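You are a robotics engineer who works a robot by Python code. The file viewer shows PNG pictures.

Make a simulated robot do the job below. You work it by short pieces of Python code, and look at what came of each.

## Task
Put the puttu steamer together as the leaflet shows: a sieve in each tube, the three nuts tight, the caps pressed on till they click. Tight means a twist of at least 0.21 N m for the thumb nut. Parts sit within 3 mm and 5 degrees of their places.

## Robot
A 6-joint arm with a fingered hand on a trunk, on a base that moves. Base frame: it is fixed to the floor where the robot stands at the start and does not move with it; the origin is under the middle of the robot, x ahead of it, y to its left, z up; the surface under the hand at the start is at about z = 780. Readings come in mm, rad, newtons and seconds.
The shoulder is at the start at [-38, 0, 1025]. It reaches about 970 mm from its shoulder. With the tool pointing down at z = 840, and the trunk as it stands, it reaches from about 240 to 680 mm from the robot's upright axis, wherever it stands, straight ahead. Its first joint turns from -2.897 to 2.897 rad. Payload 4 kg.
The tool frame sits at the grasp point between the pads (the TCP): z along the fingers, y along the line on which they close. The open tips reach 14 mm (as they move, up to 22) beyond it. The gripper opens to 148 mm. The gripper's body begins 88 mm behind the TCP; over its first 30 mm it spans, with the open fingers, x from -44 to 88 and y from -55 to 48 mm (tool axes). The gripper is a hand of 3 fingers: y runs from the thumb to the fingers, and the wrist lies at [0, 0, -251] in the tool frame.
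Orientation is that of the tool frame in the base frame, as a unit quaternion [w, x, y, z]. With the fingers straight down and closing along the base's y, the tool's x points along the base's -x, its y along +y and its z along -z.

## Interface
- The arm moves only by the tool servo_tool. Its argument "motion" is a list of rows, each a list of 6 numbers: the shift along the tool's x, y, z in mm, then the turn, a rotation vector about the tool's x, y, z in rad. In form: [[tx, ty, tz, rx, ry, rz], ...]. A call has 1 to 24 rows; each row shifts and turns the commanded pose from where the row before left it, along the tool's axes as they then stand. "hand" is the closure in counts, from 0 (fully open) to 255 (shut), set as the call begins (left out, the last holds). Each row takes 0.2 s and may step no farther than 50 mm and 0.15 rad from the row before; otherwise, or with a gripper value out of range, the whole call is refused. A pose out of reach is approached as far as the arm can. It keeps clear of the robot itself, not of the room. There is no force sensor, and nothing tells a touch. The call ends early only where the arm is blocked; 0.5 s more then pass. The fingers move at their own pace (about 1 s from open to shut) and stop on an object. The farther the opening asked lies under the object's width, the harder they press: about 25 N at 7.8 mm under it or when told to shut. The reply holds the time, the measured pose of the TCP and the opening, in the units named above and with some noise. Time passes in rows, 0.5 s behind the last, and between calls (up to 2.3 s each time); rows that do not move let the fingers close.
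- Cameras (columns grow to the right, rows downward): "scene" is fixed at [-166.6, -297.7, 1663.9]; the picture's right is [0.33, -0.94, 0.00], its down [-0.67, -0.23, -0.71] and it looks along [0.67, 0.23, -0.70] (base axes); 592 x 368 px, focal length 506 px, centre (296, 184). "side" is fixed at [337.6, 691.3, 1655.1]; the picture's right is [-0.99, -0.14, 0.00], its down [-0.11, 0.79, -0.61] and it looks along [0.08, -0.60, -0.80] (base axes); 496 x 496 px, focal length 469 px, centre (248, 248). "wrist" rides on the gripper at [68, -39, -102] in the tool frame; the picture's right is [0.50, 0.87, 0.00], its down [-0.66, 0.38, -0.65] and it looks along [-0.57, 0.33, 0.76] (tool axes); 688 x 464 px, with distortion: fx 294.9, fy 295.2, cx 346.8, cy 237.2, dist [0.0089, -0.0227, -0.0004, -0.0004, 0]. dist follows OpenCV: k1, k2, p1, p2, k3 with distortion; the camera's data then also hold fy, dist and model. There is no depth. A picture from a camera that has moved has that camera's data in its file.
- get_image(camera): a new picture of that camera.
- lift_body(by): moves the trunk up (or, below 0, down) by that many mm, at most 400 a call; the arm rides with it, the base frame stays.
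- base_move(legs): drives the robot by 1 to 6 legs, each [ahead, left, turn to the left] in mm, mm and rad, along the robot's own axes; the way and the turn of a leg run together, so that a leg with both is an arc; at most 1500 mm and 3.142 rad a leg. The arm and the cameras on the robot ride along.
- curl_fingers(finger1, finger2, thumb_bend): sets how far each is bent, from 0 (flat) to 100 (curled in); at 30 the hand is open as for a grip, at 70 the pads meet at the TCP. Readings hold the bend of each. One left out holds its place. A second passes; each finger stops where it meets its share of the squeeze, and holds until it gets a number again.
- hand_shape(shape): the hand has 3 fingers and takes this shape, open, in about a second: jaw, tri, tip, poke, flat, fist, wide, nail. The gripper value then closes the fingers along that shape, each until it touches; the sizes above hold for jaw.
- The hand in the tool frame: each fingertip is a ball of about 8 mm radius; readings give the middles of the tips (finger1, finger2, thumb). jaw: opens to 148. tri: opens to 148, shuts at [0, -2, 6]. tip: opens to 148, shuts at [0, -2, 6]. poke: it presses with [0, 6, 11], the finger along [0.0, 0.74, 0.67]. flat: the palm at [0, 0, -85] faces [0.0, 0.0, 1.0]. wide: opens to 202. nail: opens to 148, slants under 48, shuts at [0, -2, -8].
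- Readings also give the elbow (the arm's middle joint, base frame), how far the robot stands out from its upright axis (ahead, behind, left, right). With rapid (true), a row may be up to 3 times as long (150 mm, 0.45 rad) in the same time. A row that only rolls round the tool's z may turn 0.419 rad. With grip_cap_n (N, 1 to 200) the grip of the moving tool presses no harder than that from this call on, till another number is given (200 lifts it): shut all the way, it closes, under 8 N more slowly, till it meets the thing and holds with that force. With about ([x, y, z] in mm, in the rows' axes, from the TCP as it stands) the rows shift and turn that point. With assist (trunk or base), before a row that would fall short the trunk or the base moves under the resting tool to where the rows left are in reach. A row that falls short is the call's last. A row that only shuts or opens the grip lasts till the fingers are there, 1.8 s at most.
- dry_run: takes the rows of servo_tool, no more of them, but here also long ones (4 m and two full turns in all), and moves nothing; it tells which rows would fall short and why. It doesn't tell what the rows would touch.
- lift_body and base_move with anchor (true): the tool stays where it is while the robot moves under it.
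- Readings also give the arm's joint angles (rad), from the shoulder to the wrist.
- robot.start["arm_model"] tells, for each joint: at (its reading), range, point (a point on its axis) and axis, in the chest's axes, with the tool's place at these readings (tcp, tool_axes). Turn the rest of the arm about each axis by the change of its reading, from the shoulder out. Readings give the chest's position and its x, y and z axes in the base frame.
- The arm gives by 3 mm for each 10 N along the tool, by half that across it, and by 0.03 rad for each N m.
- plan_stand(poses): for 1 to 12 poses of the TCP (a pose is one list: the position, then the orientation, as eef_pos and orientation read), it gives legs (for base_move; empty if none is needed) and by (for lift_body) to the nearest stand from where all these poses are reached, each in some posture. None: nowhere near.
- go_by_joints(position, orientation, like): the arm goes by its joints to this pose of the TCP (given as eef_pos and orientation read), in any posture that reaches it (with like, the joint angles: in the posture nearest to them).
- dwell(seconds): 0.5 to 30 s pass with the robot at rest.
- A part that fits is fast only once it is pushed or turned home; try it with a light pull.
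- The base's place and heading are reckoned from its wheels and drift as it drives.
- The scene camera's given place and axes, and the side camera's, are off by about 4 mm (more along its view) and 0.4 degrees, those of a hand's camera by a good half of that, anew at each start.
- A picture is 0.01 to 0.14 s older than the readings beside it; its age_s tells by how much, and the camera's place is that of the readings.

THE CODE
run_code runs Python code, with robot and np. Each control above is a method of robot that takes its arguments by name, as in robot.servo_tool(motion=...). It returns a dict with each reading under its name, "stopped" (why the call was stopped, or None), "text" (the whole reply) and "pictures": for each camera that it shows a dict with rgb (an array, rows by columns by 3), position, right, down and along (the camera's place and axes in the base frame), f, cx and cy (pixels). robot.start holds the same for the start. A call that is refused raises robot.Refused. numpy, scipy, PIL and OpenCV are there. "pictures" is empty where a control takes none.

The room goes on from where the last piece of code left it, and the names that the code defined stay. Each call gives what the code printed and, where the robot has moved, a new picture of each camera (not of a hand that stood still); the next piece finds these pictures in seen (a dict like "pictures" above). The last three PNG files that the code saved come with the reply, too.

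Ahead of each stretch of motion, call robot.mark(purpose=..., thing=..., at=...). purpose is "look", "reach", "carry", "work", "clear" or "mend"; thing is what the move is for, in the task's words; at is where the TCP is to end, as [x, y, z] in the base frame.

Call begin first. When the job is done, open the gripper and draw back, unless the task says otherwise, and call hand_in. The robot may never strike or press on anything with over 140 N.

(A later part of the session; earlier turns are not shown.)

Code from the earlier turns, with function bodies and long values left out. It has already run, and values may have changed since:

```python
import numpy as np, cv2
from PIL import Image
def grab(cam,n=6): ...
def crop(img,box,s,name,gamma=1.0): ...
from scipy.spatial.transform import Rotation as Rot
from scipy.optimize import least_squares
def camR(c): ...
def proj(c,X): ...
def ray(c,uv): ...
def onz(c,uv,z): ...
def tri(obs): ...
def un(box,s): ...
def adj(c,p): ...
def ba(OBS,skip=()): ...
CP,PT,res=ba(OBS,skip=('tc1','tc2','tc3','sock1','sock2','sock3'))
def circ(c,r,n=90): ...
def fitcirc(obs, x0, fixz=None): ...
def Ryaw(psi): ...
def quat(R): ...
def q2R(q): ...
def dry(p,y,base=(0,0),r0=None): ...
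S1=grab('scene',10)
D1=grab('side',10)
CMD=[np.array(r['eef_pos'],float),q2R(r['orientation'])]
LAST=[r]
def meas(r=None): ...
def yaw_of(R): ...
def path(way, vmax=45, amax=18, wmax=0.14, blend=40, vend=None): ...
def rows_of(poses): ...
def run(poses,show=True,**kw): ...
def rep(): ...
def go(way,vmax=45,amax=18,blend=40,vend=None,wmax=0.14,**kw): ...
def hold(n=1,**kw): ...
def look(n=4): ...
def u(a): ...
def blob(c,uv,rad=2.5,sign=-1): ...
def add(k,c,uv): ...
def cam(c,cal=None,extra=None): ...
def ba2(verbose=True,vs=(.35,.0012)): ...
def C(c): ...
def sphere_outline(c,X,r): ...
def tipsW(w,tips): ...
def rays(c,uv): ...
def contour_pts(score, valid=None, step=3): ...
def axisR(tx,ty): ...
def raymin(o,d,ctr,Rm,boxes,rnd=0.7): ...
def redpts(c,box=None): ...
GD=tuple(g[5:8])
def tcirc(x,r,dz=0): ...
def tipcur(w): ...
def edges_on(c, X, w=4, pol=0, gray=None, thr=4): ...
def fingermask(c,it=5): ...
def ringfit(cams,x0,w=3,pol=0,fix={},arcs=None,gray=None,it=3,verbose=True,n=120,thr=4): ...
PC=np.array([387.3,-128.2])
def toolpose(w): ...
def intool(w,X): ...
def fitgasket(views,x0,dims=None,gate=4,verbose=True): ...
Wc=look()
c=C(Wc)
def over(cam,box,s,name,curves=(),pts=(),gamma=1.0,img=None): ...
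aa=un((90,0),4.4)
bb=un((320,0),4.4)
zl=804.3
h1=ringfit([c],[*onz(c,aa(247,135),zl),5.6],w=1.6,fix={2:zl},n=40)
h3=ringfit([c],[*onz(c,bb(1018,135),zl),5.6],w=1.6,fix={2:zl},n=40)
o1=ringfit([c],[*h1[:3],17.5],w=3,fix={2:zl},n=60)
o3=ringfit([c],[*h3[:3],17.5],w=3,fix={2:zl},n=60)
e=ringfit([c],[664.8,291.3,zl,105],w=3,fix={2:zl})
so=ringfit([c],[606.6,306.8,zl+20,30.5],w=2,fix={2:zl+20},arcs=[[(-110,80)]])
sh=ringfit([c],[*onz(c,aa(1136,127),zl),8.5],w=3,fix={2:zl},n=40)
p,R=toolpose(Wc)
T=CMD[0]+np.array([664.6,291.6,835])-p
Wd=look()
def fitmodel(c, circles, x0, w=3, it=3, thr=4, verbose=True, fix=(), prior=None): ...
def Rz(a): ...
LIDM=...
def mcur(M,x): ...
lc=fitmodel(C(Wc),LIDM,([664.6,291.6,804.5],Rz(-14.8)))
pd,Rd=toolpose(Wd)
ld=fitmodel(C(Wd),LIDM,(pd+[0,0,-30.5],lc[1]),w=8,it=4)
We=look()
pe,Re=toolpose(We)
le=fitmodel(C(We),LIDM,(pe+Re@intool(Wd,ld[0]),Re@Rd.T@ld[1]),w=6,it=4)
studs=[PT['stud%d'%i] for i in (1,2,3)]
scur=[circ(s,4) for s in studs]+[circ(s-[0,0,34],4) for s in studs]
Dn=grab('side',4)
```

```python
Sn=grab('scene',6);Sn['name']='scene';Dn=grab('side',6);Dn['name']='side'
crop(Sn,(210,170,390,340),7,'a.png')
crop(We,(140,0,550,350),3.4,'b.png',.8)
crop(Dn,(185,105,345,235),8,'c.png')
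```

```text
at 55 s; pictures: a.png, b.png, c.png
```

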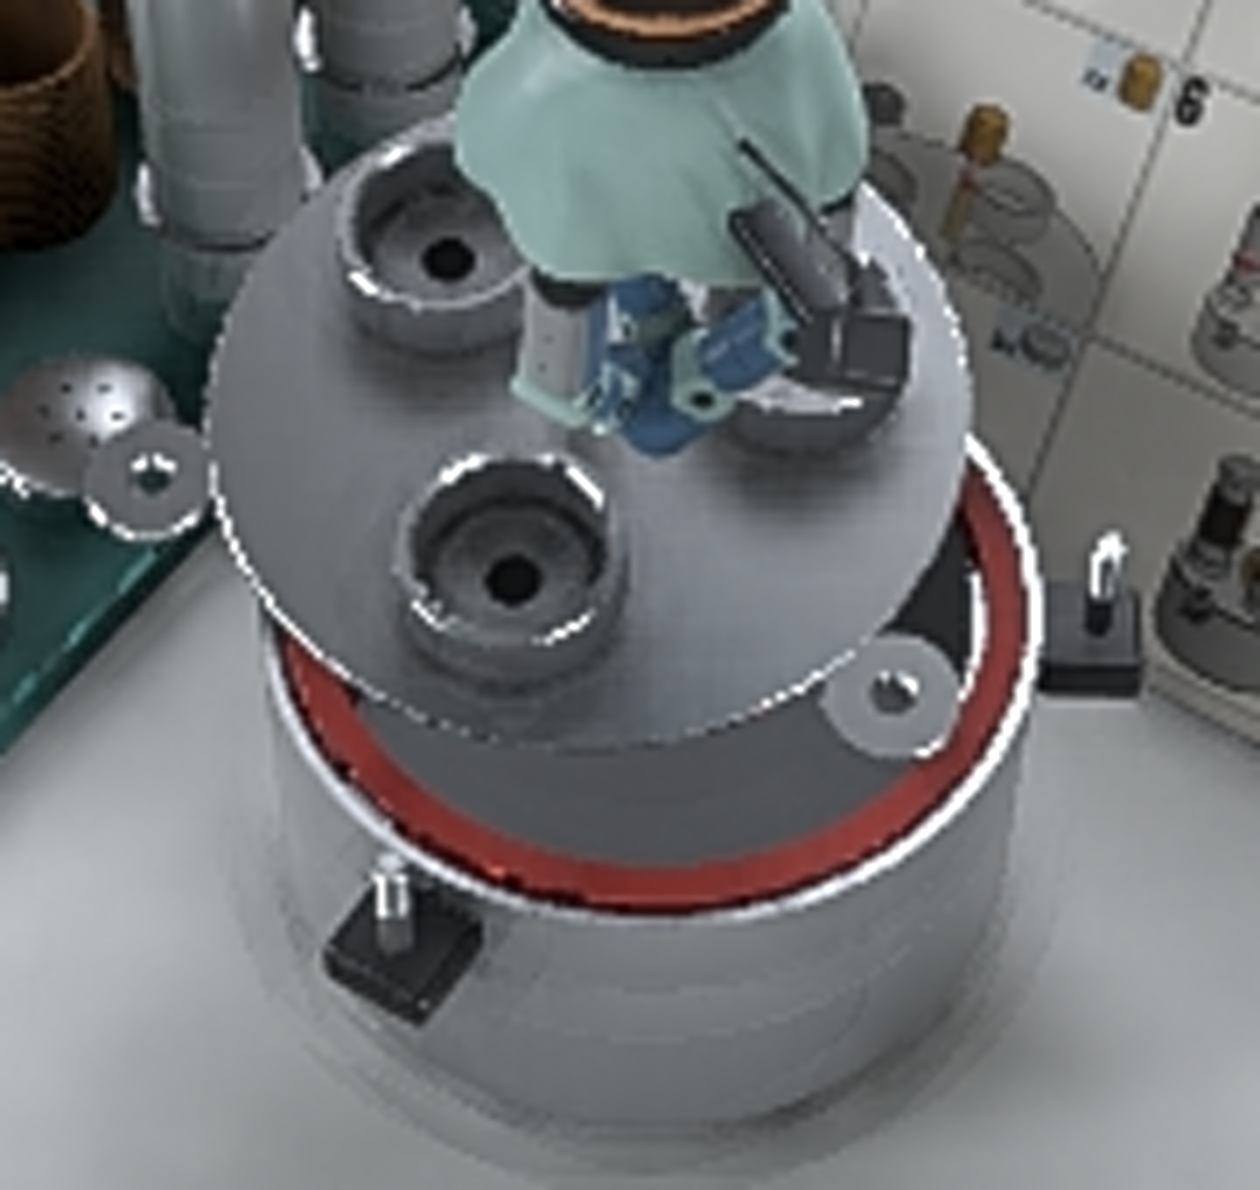

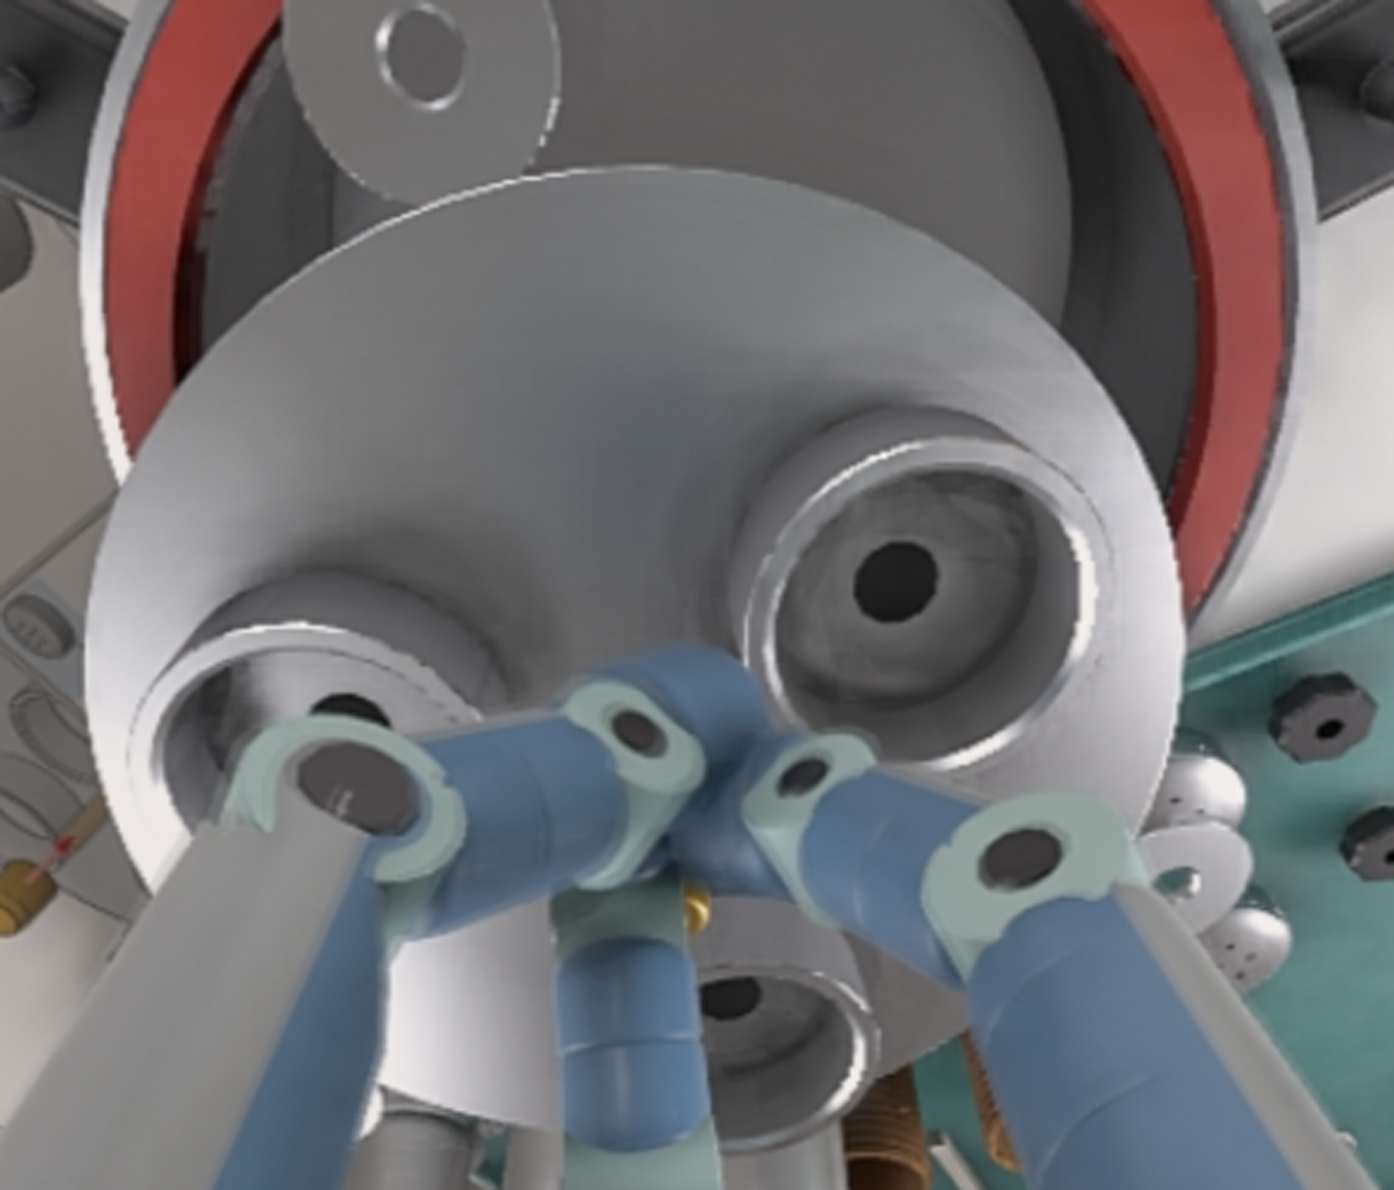

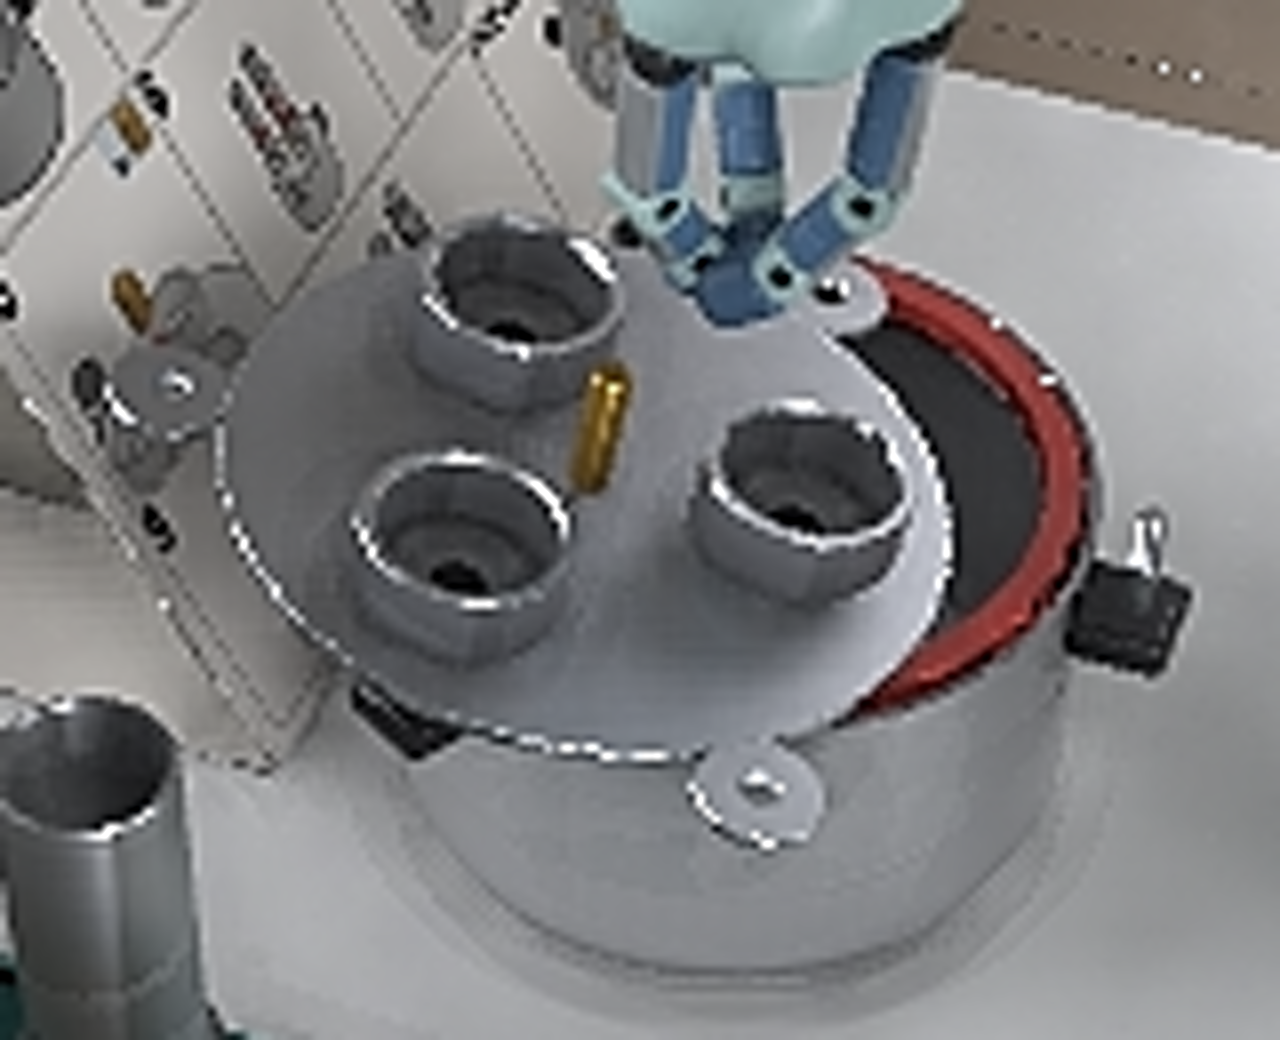

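```python
sa=un((210,170),7);wb=un((140,0),3.4);dc=un((185,105),8)
L=lambda a,r:np.r_[r*u(a),0]
obs=[(C(Sn),L(120,120.3),sa(152,473)),(C(Sn),L(240,120.3),sa(893,690)),(C(Sn),L(60,60),sa(449,259)),(C(Sn),L(180,60),sa(512,581)),
(C(We),L(240,120.3),wb(421,56)),(C(We),L(180,60),wb(895,582)),(C(We),L(60,60),wb(727,998)),
(C(Dn),L(0,120.3),dc(177,383)),(C(Dn),L(120,120.3),dc(761,786)),(C(Dn),L(240,120.3),dc(831,290)),(C(Dn),L(60,60),dc(459,579))]
f=lambda v:np.concatenate([proj(c,v[:3]+Rot.from_rotvec(v[3:]).apply(X))[0]-uv for c,X,uv in obs])
rr=least_squares(f,[420,-100,915,0,0,0]);print(rr.x[:3],np.degrees(rr.x[3:]),rr.fun)
lf=fitmodel(C(We),LIDM,(rr.x[:3],Rot.from_rotvec(rr.x[3:]).as_matrix()),w=3,it=3)
print(lf[1][:,2],np.degrees(np.arccos(lf[1][2,2])))
for a in (0,120,240):print('lug',lf[0]+lf[1]@L(a,120.3),'sock',lf[0]+lf[1]@(L(a+60,60)+[0,0,20]))
print(toolpose(We)[0])
ge=fitgasket([C(We)],np.r_[PC,905.5,0,0],GD,6)
print(onz(C(We),un((0,0),7)(710,270),926),onz(C(We),un((488,0),7)(712,254),926),studs)
print(np.abs(Sn['rgb']-S1['rgb'])[300:340,250:380].mean(),np.abs(Sn['rgb']-S1['rgb'])[240:275,360:380].mean())
over(C(We),(140,0,550,350),3.4,'b.png',mcur(LIDM,lf),gamma=.8);
for nm,A,B,box in [('stud2',S1,Sn,(255,290,282,320)),('stud3',S1,Sn,(360,243,378,272)),('stud2d',D1,Dn,(319,165,338,192)),('leaf',S1,Sn,(400,130,560,290))]:
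    x0,y0,x1,y1=box;a=A['rgb'][y0:y1,x0:x1].mean(2).astype(np.float32);b=B['rgb'][y0:y1,x0:x1].mean(2).astype(np.float32)
    print(nm,cv2.findTransformECC(a,b,np.eye(2,3,dtype=np.float32),cv2.MOTION_TRANSLATION)[1][:,2])
```

```text
[429.3  -97.84 924.09] [ 1.13 -9.59 -0.14] [ 1.09 -0.16  1.16 -0.7   0.85 -0.66  1.37 -0.79  0.47  0.01  0.74 -0.41  0.76 -0.23 -0.8  -0.04 -0.63  0.11 -0.78  0.31 -0.42 -0.  ]
fit [429.66 -97.61 923.87] tilt [ 1.12 -8.95] yaw -0.15 n 397 med 0.31
[-0.16 -0.02  0.99] 9.054393177233981
lug [548.48 -98.11 942.65] sock [456.23 -46.18 949.34]
lug [370.36   6.8  916.56] sock [367.27 -97.75 934.25]
lug [ 370.13 -201.52  912.4 ] sock [ 456.11 -150.08  947.27]
[ 387.45 -129.2   974.23]
gasket [ 388.73 -132.33  905.63] [ 2.93 -0.82] n 273 med 0.37
[ 423.42 -245.61  926.  ] [ 270.82 -101.27  926.  ] [array([470.09, -39.89, 925.8 ]), array([ 269.61, -101.03,  925.71]), array([ 421.82, -243.08,  925.77])]
17.595016 3.5687459
stud2 [-0.27  0.79]
stud3 [ 0.02 -0.08]
stud2d [0.11 0.2 ]
leaf [ 0.02 -0.01]
at 55 s; pictures: b.png
```

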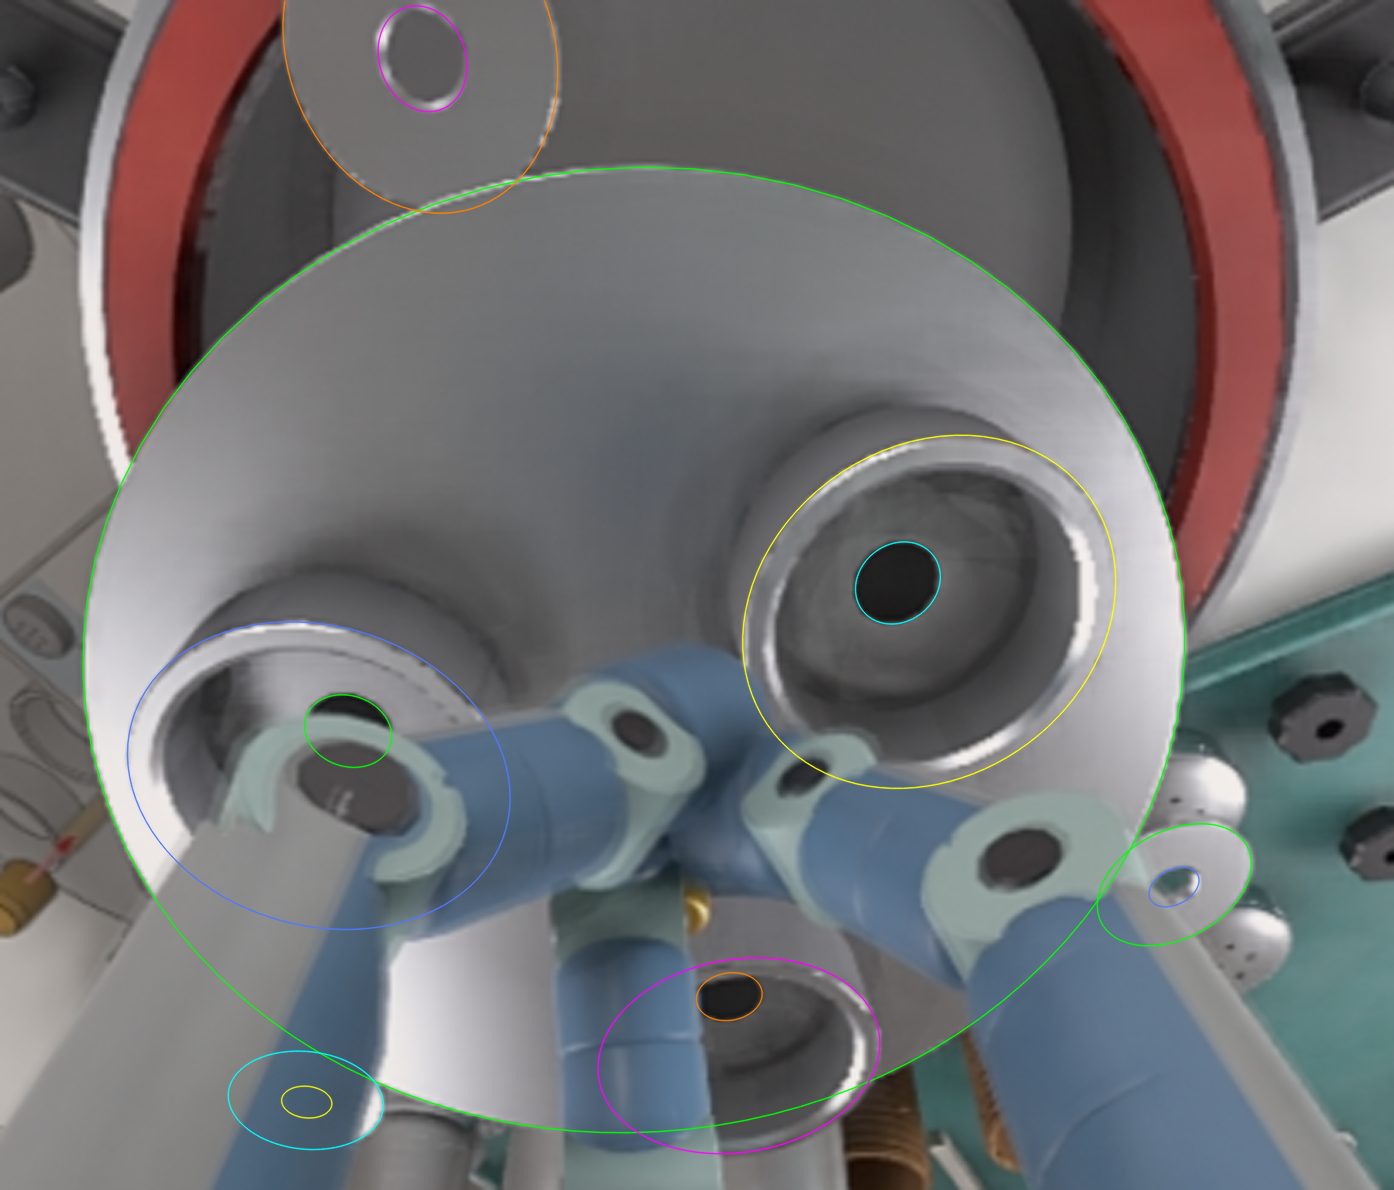

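```python
nl=lf[1][:,2];Rg=lf[1]@Ryaw(30)
pe,Re=toolpose(We);offs=CMD[0]-(pe+meas()[0])/2;print(offs)
robot.mark(purpose='mend',thing='lid (grip anew by its three sockets)',at=[float(v) for v in lf[0]+nl*17])
go([(CMD[0]+[0,0,26],16.1)],vmax=20,amax=12,show=False)
go([(lf[0]+nl*72+offs,Rg),(lf[0]+nl*50+offs,Rg)],vmax=16,amax=8,wmax=.1,hand=96,blend=12)
Wf=look();Wf['tips']=LAST[0]['fingertips']
lf2=fitmodel(C(Wf),LIDM,lf,w=6,it=4);pf,Rf=toolpose(Wf)
print(intool(Wf,lf2[0]),np.degrees(Rot.from_matrix((lf2[1]@Ryaw(30))@Rf.T).as_rotvec()))
over(C(Wf),(0,0,688,464),2.1,'a.png',mcur(LIDM,lf2),gamma=.8);
```

```text
[ 0.48  0.35 -2.21]
t 57.6 pos [ 422.2 -100.3  970.5] err [-0.13 -2.06 -0.53] rot err deg [-0.06  0.01  0.25] yaw 30.1 w 92.7 tips [[46.8, 26.6, 6.4], [-47.0, 27.5, 6.0], [-0.2, -53.7, 5.9]] j [0.415, 0.215, 0.0, 2.203, 0.272, 0.492, -2.735]
fit [429.52 -97.1  923.58] tilt [ 1.36 -9.07] yaw -0.20 n 486 med 0.31
[ 0.1   2.02 47.82] [ 0.3  -0.14 -0.15]
at 58 s; pictures: scene, wrist, side, a.png
```

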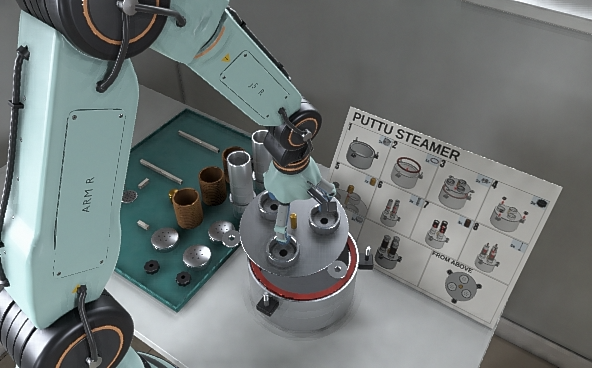

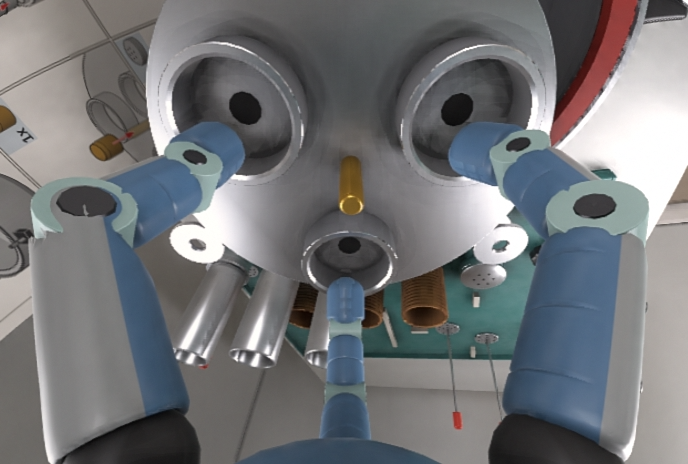

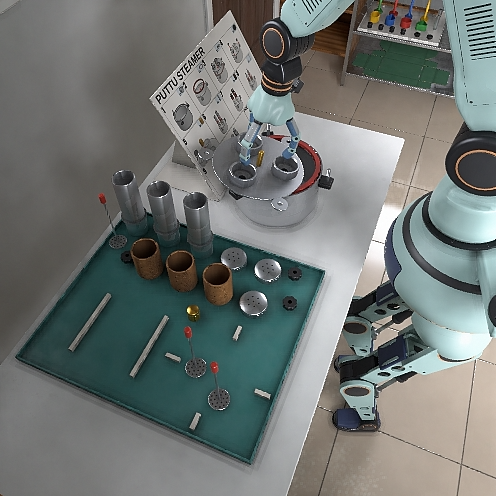

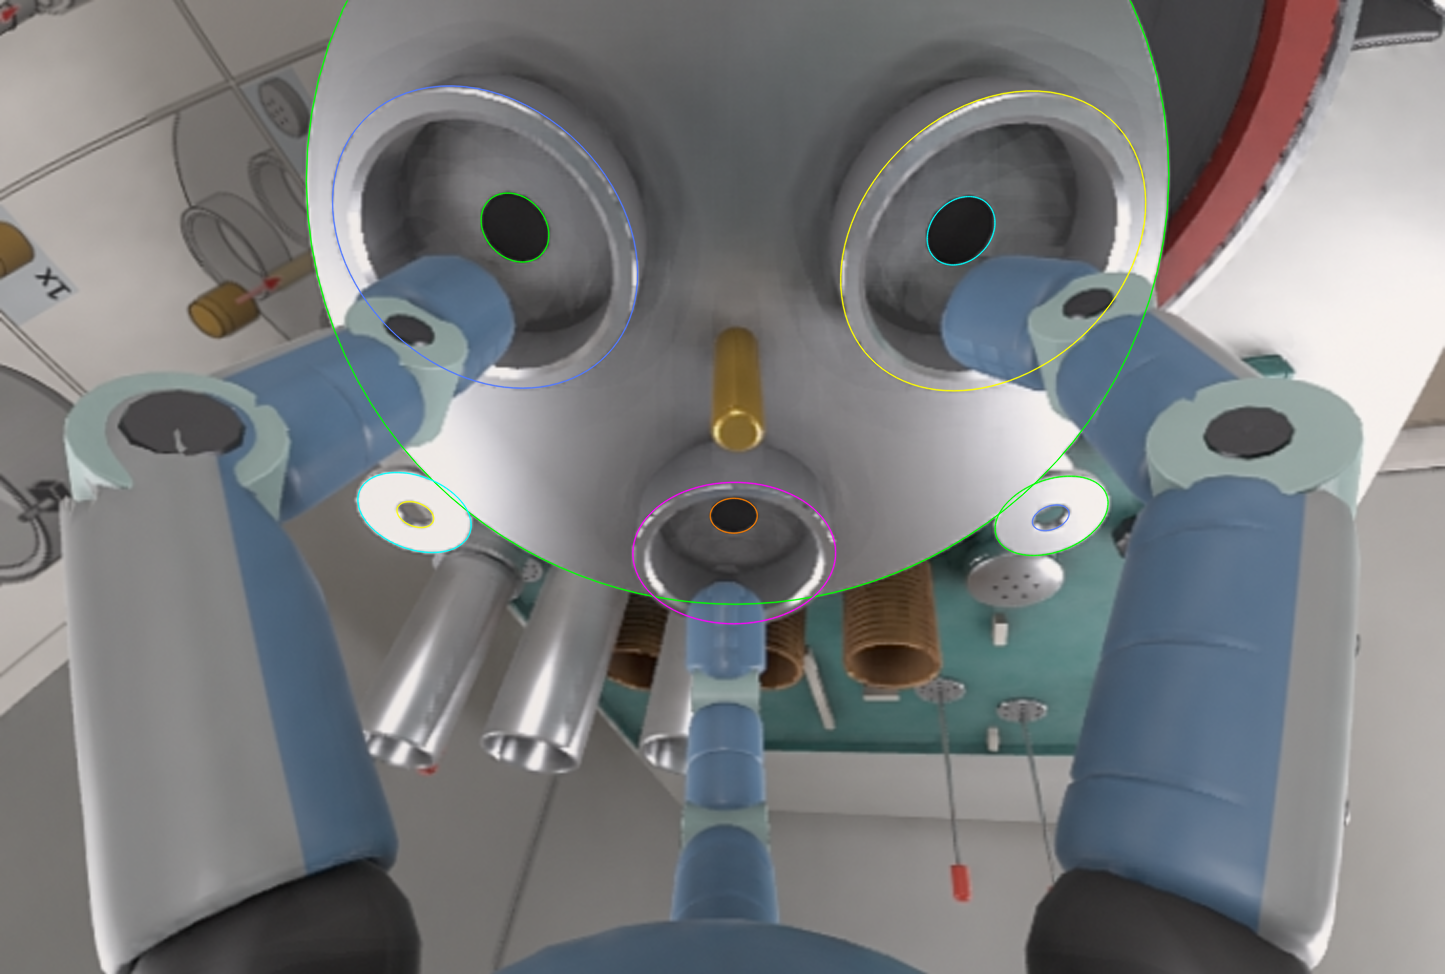

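```python
Rg=CMD[1].copy()
T1=CMD[0]+Rg@[-.5,2.6,8];T2=CMD[0]+Rg@[-.5,2.6,31]
go([(T1,Rg),(T2,Rg)],vmax=10,amax=6,blend=4)
hold(1,hand=255,grip_cap_n=25)
go([(T2+[0,0,14],Rg)],vmax=5,amax=3)
Wg=look();Wg['tips']=LAST[0]['fingertips'];pg,Rg_=toolpose(Wg)
lg=fitmodel(C(Wg),LIDM,(pg+Rg_@[.7,-.8,17],Rg_@Ryaw(30).T),w=8,it=4)
print(intool(Wg,lg[0]),np.degrees(Rot.from_matrix((lg[1]@Ryaw(30))@Rg_.T).as_rotvec()))
over(C(Wg),(0,0,688,464),2.1,'a.png',mcur(LIDM,lg),gamma=.8);
```

```text
t 58.8 pos [424.9 -96.6 939.9] err [-1.42 -1.47 -0.43] rot err deg [-0.06  0.01  0.25] yaw 30.1 w 92.8 tips [[46.8, 26.6, 6.4], [-47.0, 27.5, 6.0], [-0.2, -53.7, 5.9]] j [0.4, 0.286, 0.0, 2.215, 0.314, 0.41, -2.77]
t 60.5 pos [425.  -96.9 939.8] err [-1.32 -1.77 -0.53] rot err deg [-0.06  0.01  0.25] yaw 30.1 w 62.7 tips [[32.9, 19.0, 5.6], [-33.8, 19.3, 4.9], [0.3, -38.9, 5.6]] j [0.4, 0.286, 0.0, 2.215, 0.316, 0.408, -2.77]
t 61.8 pos [424.3 -96.9 955.5] err [-2.02 -1.77  1.17] rot err deg [-0.06  0.01  0.25] yaw 30.1 w 61.8 tips [[32.9, 19.0, 5.6], [-32.6, 18.9, 5.1], [-0.2, -39.2, 4.8]] j [0.4, 0.251, 0.0, 2.208, 0.286, 0.45, -2.737]
fit [429.66 -96.85 938.75] tilt [ 1.12 -8.68] yaw -0.31 n 321 med 0.37
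[-0.15 -0.66 17.3 ] [ 0.32  0.19 -0.27]
at 62 s; pictures: scene, wrist, side, a.png
```

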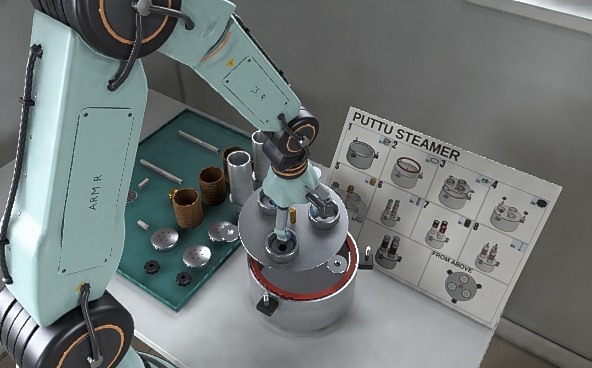

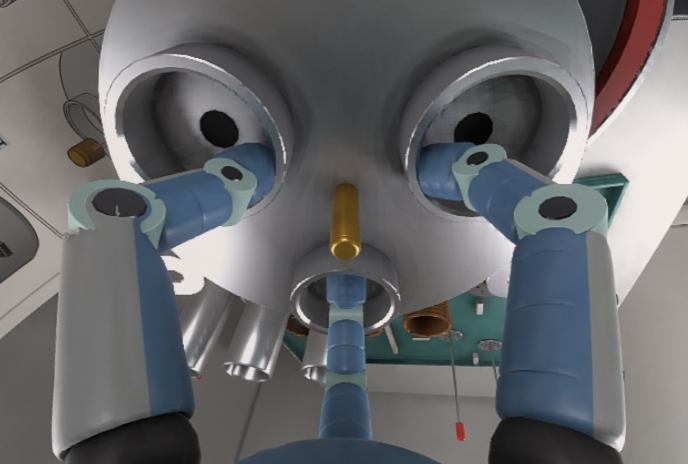

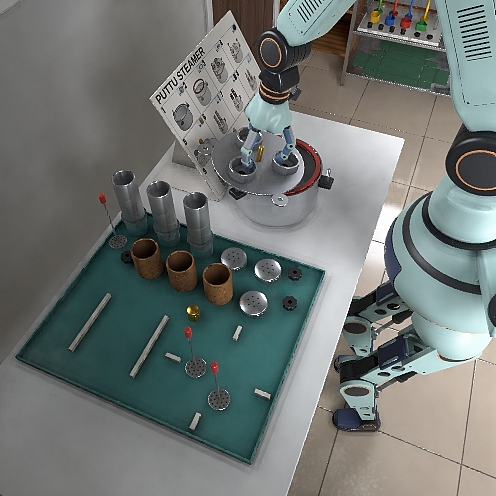

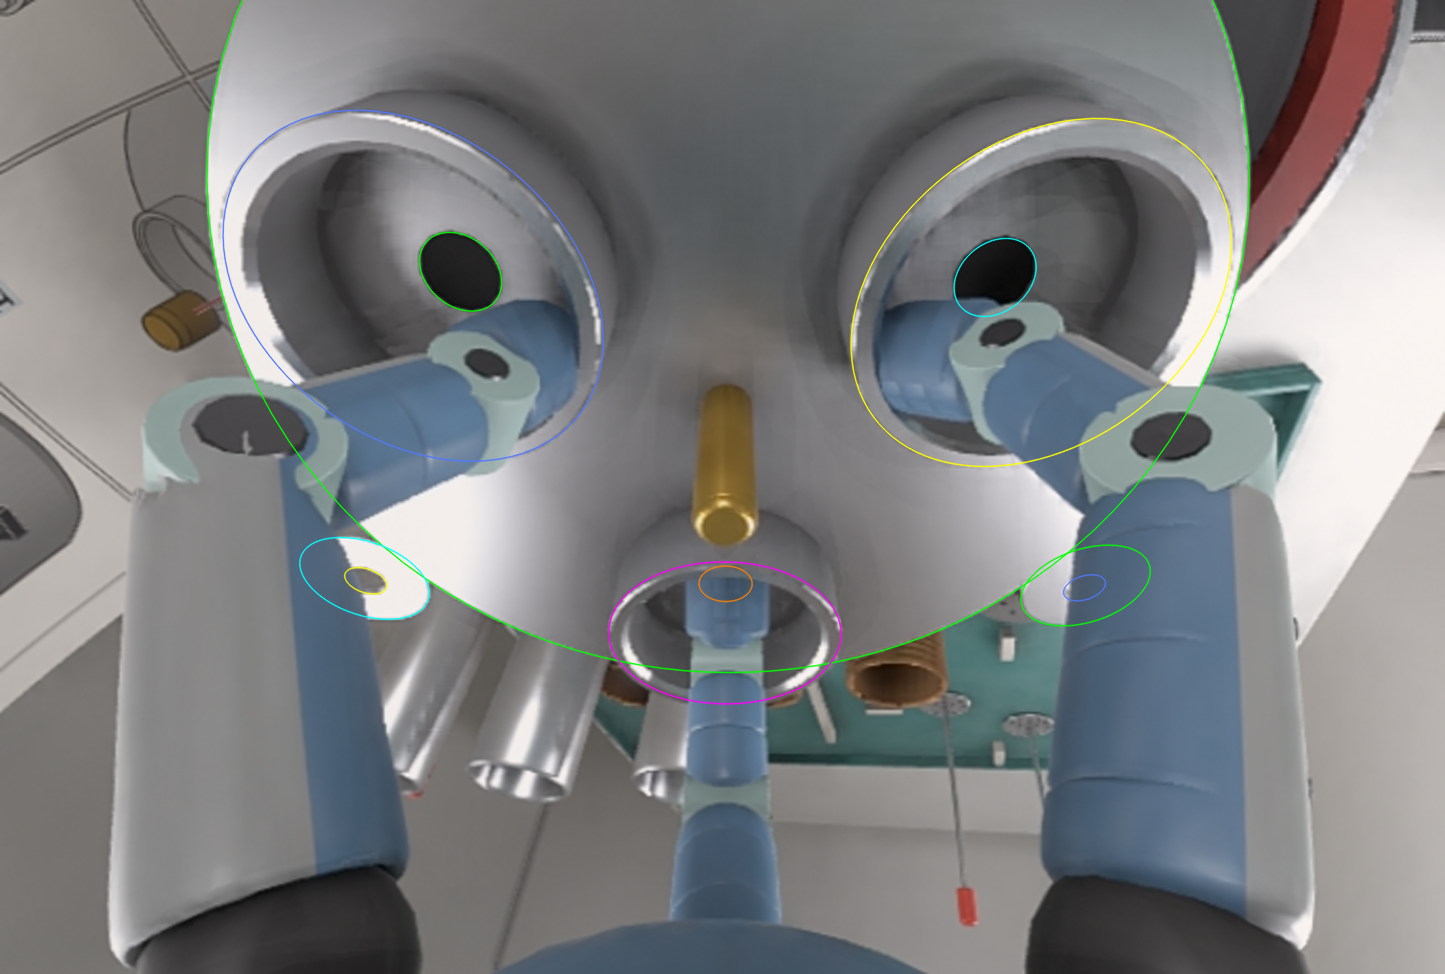

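```python
robot.mark(purpose='carry',thing='lid',at=[387.3,-128.2,927])
lin_=intool(Wg,lg[0]);lRin=Rg_.T@lg[1]
go([([412,-108,972],25),([388.5,-128,972],-43),([388.5,-128,958],-43)],vmax=14,amax=6,wmax=.1,blend=10)
Wh=look();ph,Rh=toolpose(Wh)
lh=fitmodel(C(Wh),LIDM,(ph+Rh@lin_,Rh@lRin),w=4,it=3);print(intool(Wh,lh[0]))
Sn=grab('scene',6);Sn['name']='scene';Dn=grab('side',6);Dn['name']='side'
over(C(Wh),(0,0,688,464),2.1,'a.png',mcur(LIDM,lh)+scur,list(PT.values()),gamma=.8);
over(C(Sn),(225,170,390,340),7,'b.png',[circ([*PC,905.5],88.5)],studs);over(C(Dn),(205,105,345,235),8,'c.png',[circ([*PC,905.5],88.5)],studs);
```

```text
t 65.5 pos [ 387.3 -129.1  957.5] err [-1.2 -1.1 -0.5] rot err deg [-0.04 -0.11  0.18] yaw -42.8 w 61.8 tips [[32.9, 19.0, 5.6], [-32.6, 18.9, 5.1], [-0.2, -39.2, 4.8]] j [0.466, 0.265, 0.0, 2.164, 0.094, 0.604, -1.361]
fit [ 388.02 -131.07  940.68] tilt [ 0.21 -0.03] yaw -72.98 n 334 med 0.46
[-0.16 -0.7  17.04]
at 66 s; pictures: scene, wrist, side, a.png, b.png, c.png
```

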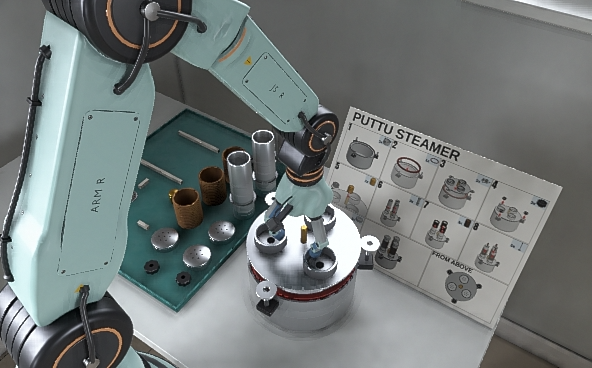

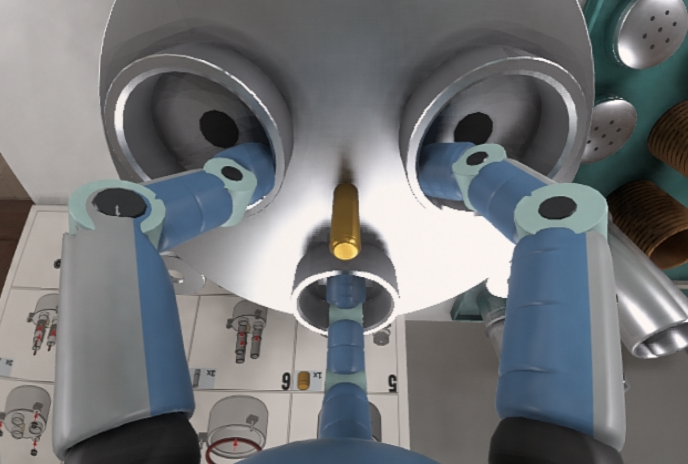

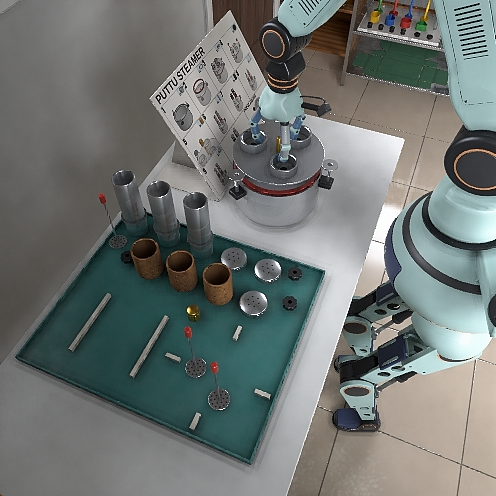

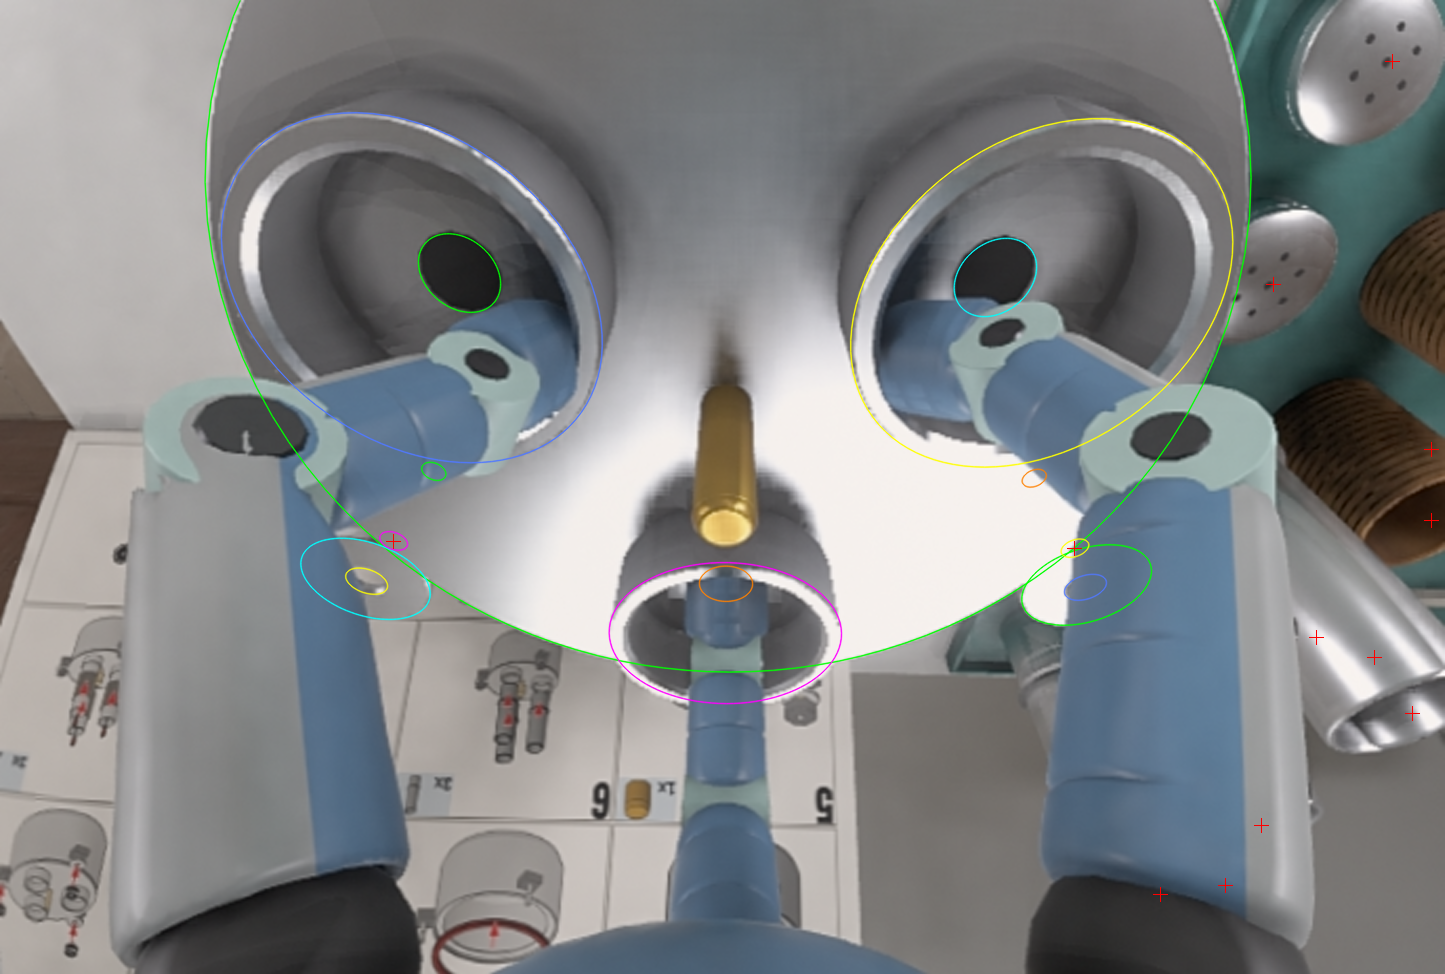

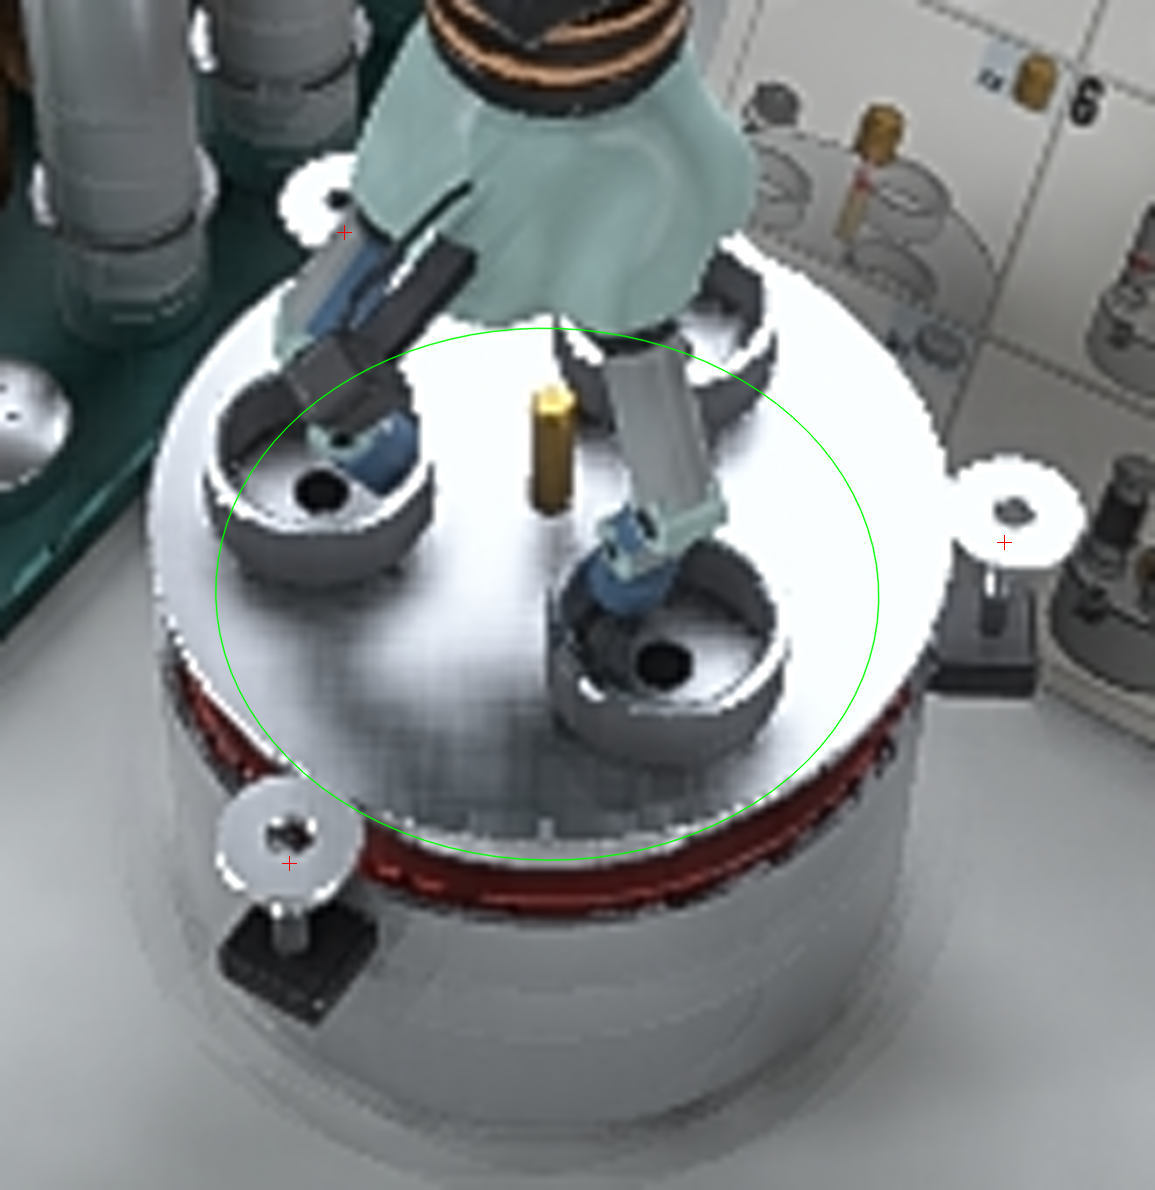

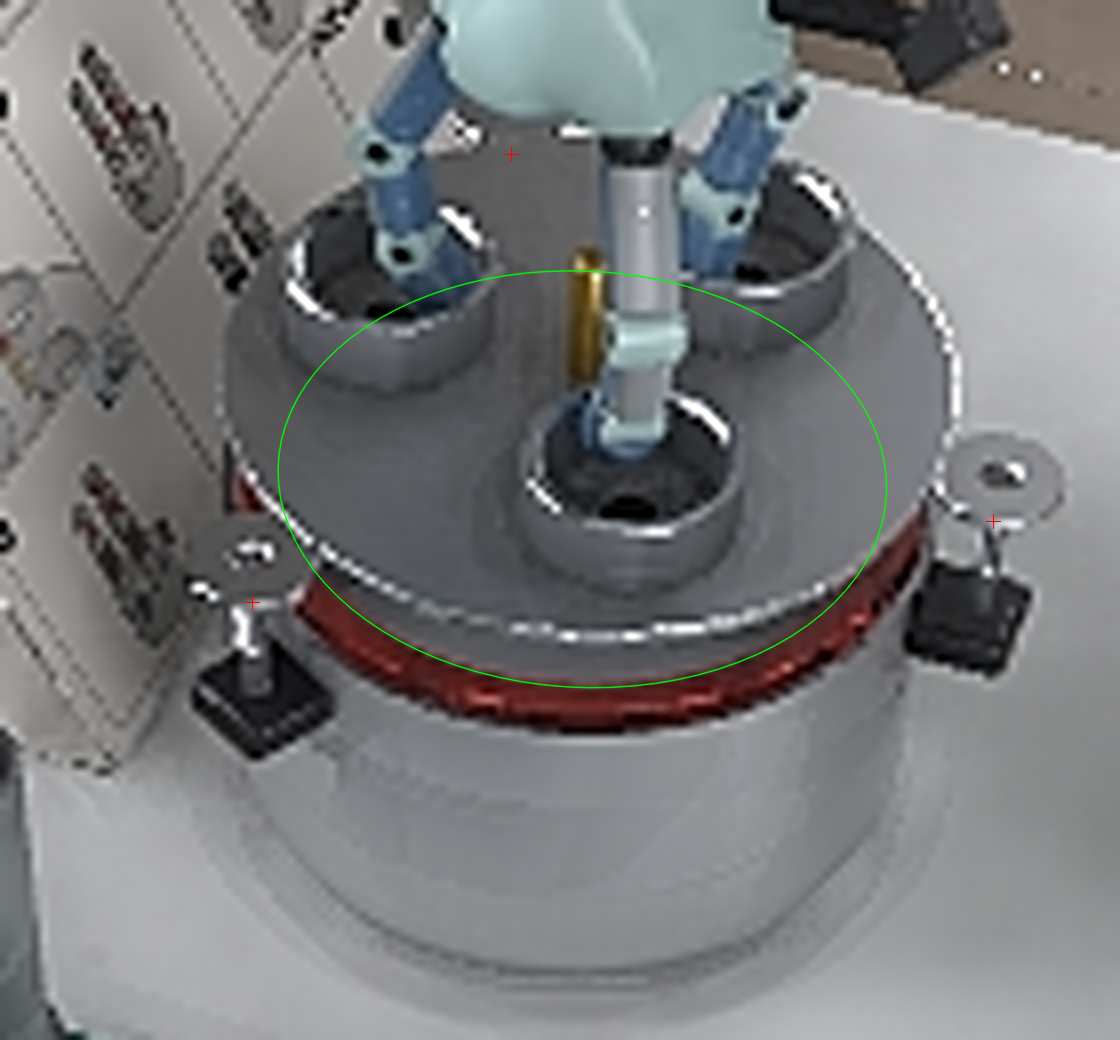

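```python
sb=un((225,170),7);dd=un((205,105),8)
cs,cd=C(Sn),C(Dn)
# lid frame: lug0 at -73 (stud3), lug120 at 47 (stud1), lug240 at 167 (stud2)
obs=[(cs,L(0,120.3),sb(1014,511)),(cs,L(240,120.3),sb(289,833)),(cs,L(180,60),blob(Sn,sb(321,492),5)),(cs,L(300,60),blob(Sn,sb(664,664),5)),(cs,np.array([0,0,40.]),sb(553,398)),
(cd,L(120,120.3),dd(252,555)),(cd,L(240,120.3),dd(1003,475)),(cd,np.array([0,0,40.]),dd(588,256))]
f=lambda v:np.concatenate([proj(c,v[:3]+(Rz(v[3])@X))[0]-uv for c,X,uv in obs])
rr=least_squares(f,[387,-128,940,-73]);print(rr.x,rr.fun)
lfx=fitmodel([cs,cd],LIDM,(rr.x[:3],Rz(rr.x[3])),w=1.6,it=3,fix=(3,4))
# wrist view tied to the tray's landmarks
def register(w,obs,sp=1.0,sr=.002,verbose=True):
    f=lambda v:np.concatenate([v]+[(proj(cam(w,None,v*([sp]*3+[sr]*3)),X)[0]-uv)/.3 for X,uv in obs])
    r=least_squares(f,np.zeros(6),loss='soft_l1',f_scale=2);w['ex']=r.x*([sp]*3+[sr]*3)
    if verbose:print('reg',w['ex'][:3],np.degrees(w['ex'][3:]),r.fun[6:]*.3)
ow=un((0,0),2.1)
register(Wh,[(PT['cap1'],blob(Wh,ow(1386,62),2.5)),(PT['cap2'],blob(Wh,ow(1268,285),2.5))])
lh=fitmodel(C(Wh),LIDM,lh,w=3,it=3)
holes=[lfx[0]+lfx[1]@L(a,120.3) for a in (120,240,0)]
print([h[:2]-s[:2] for h,s in zip(holes,studs)])
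vl=lambda s:[np.array([s+[0,0,-35],s+[0,0,15]])]
a1=over(cs,(250,275,285,322),14,None,vl(studs[1])+[circ(studs[1]+[0,0,14],5.7)]);a2=over(cs,(352,230,387,277),14,None,vl(studs[2])+[circ(studs[2]+[0,0,14],5.7)])
Image.fromarray(np.hstack([a1,a2])).save('a.png')
a1=over(cd,(220,160,255,205),14,None,vl(studs[0])+[circ(studs[0]+[0,0,14],5.7)]);a2=over(cd,(312,150,347,195),14,None,vl(studs[1])+[circ(studs[1]+[0,0,14],5.7)])
Image.fromarray(np.hstack([a1,a2])).save('b.png')
```

```text
[ 386.7  -130.08  940.32  -73.2 ] [ 0.47 -0.12  0.51 -0.25  0.9  -0.23 -1.31 -0.63  0.33 -0.04  0.56  0.29 -0.27  0.34  1.24  0.57]
fit [ 386.34 -129.48  940.95] tilt [-0.  0.] yaw -73.22 n 1224 med 0.50
reg [ 1.18 -0.04 -0.5 ] [0.03 0.07 0.03] [ 0.07  0.11  0.   -0.14]
fit [ 387.98 -129.7   940.85] tilt [ 0.3  -0.04] yaw -72.98 n 330 med 0.51
[array([-1.37, -1.93]), array([-0.38, -0.94]), array([-0.75, -1.59])]
at 66 s; pictures: a.png, b.png
```

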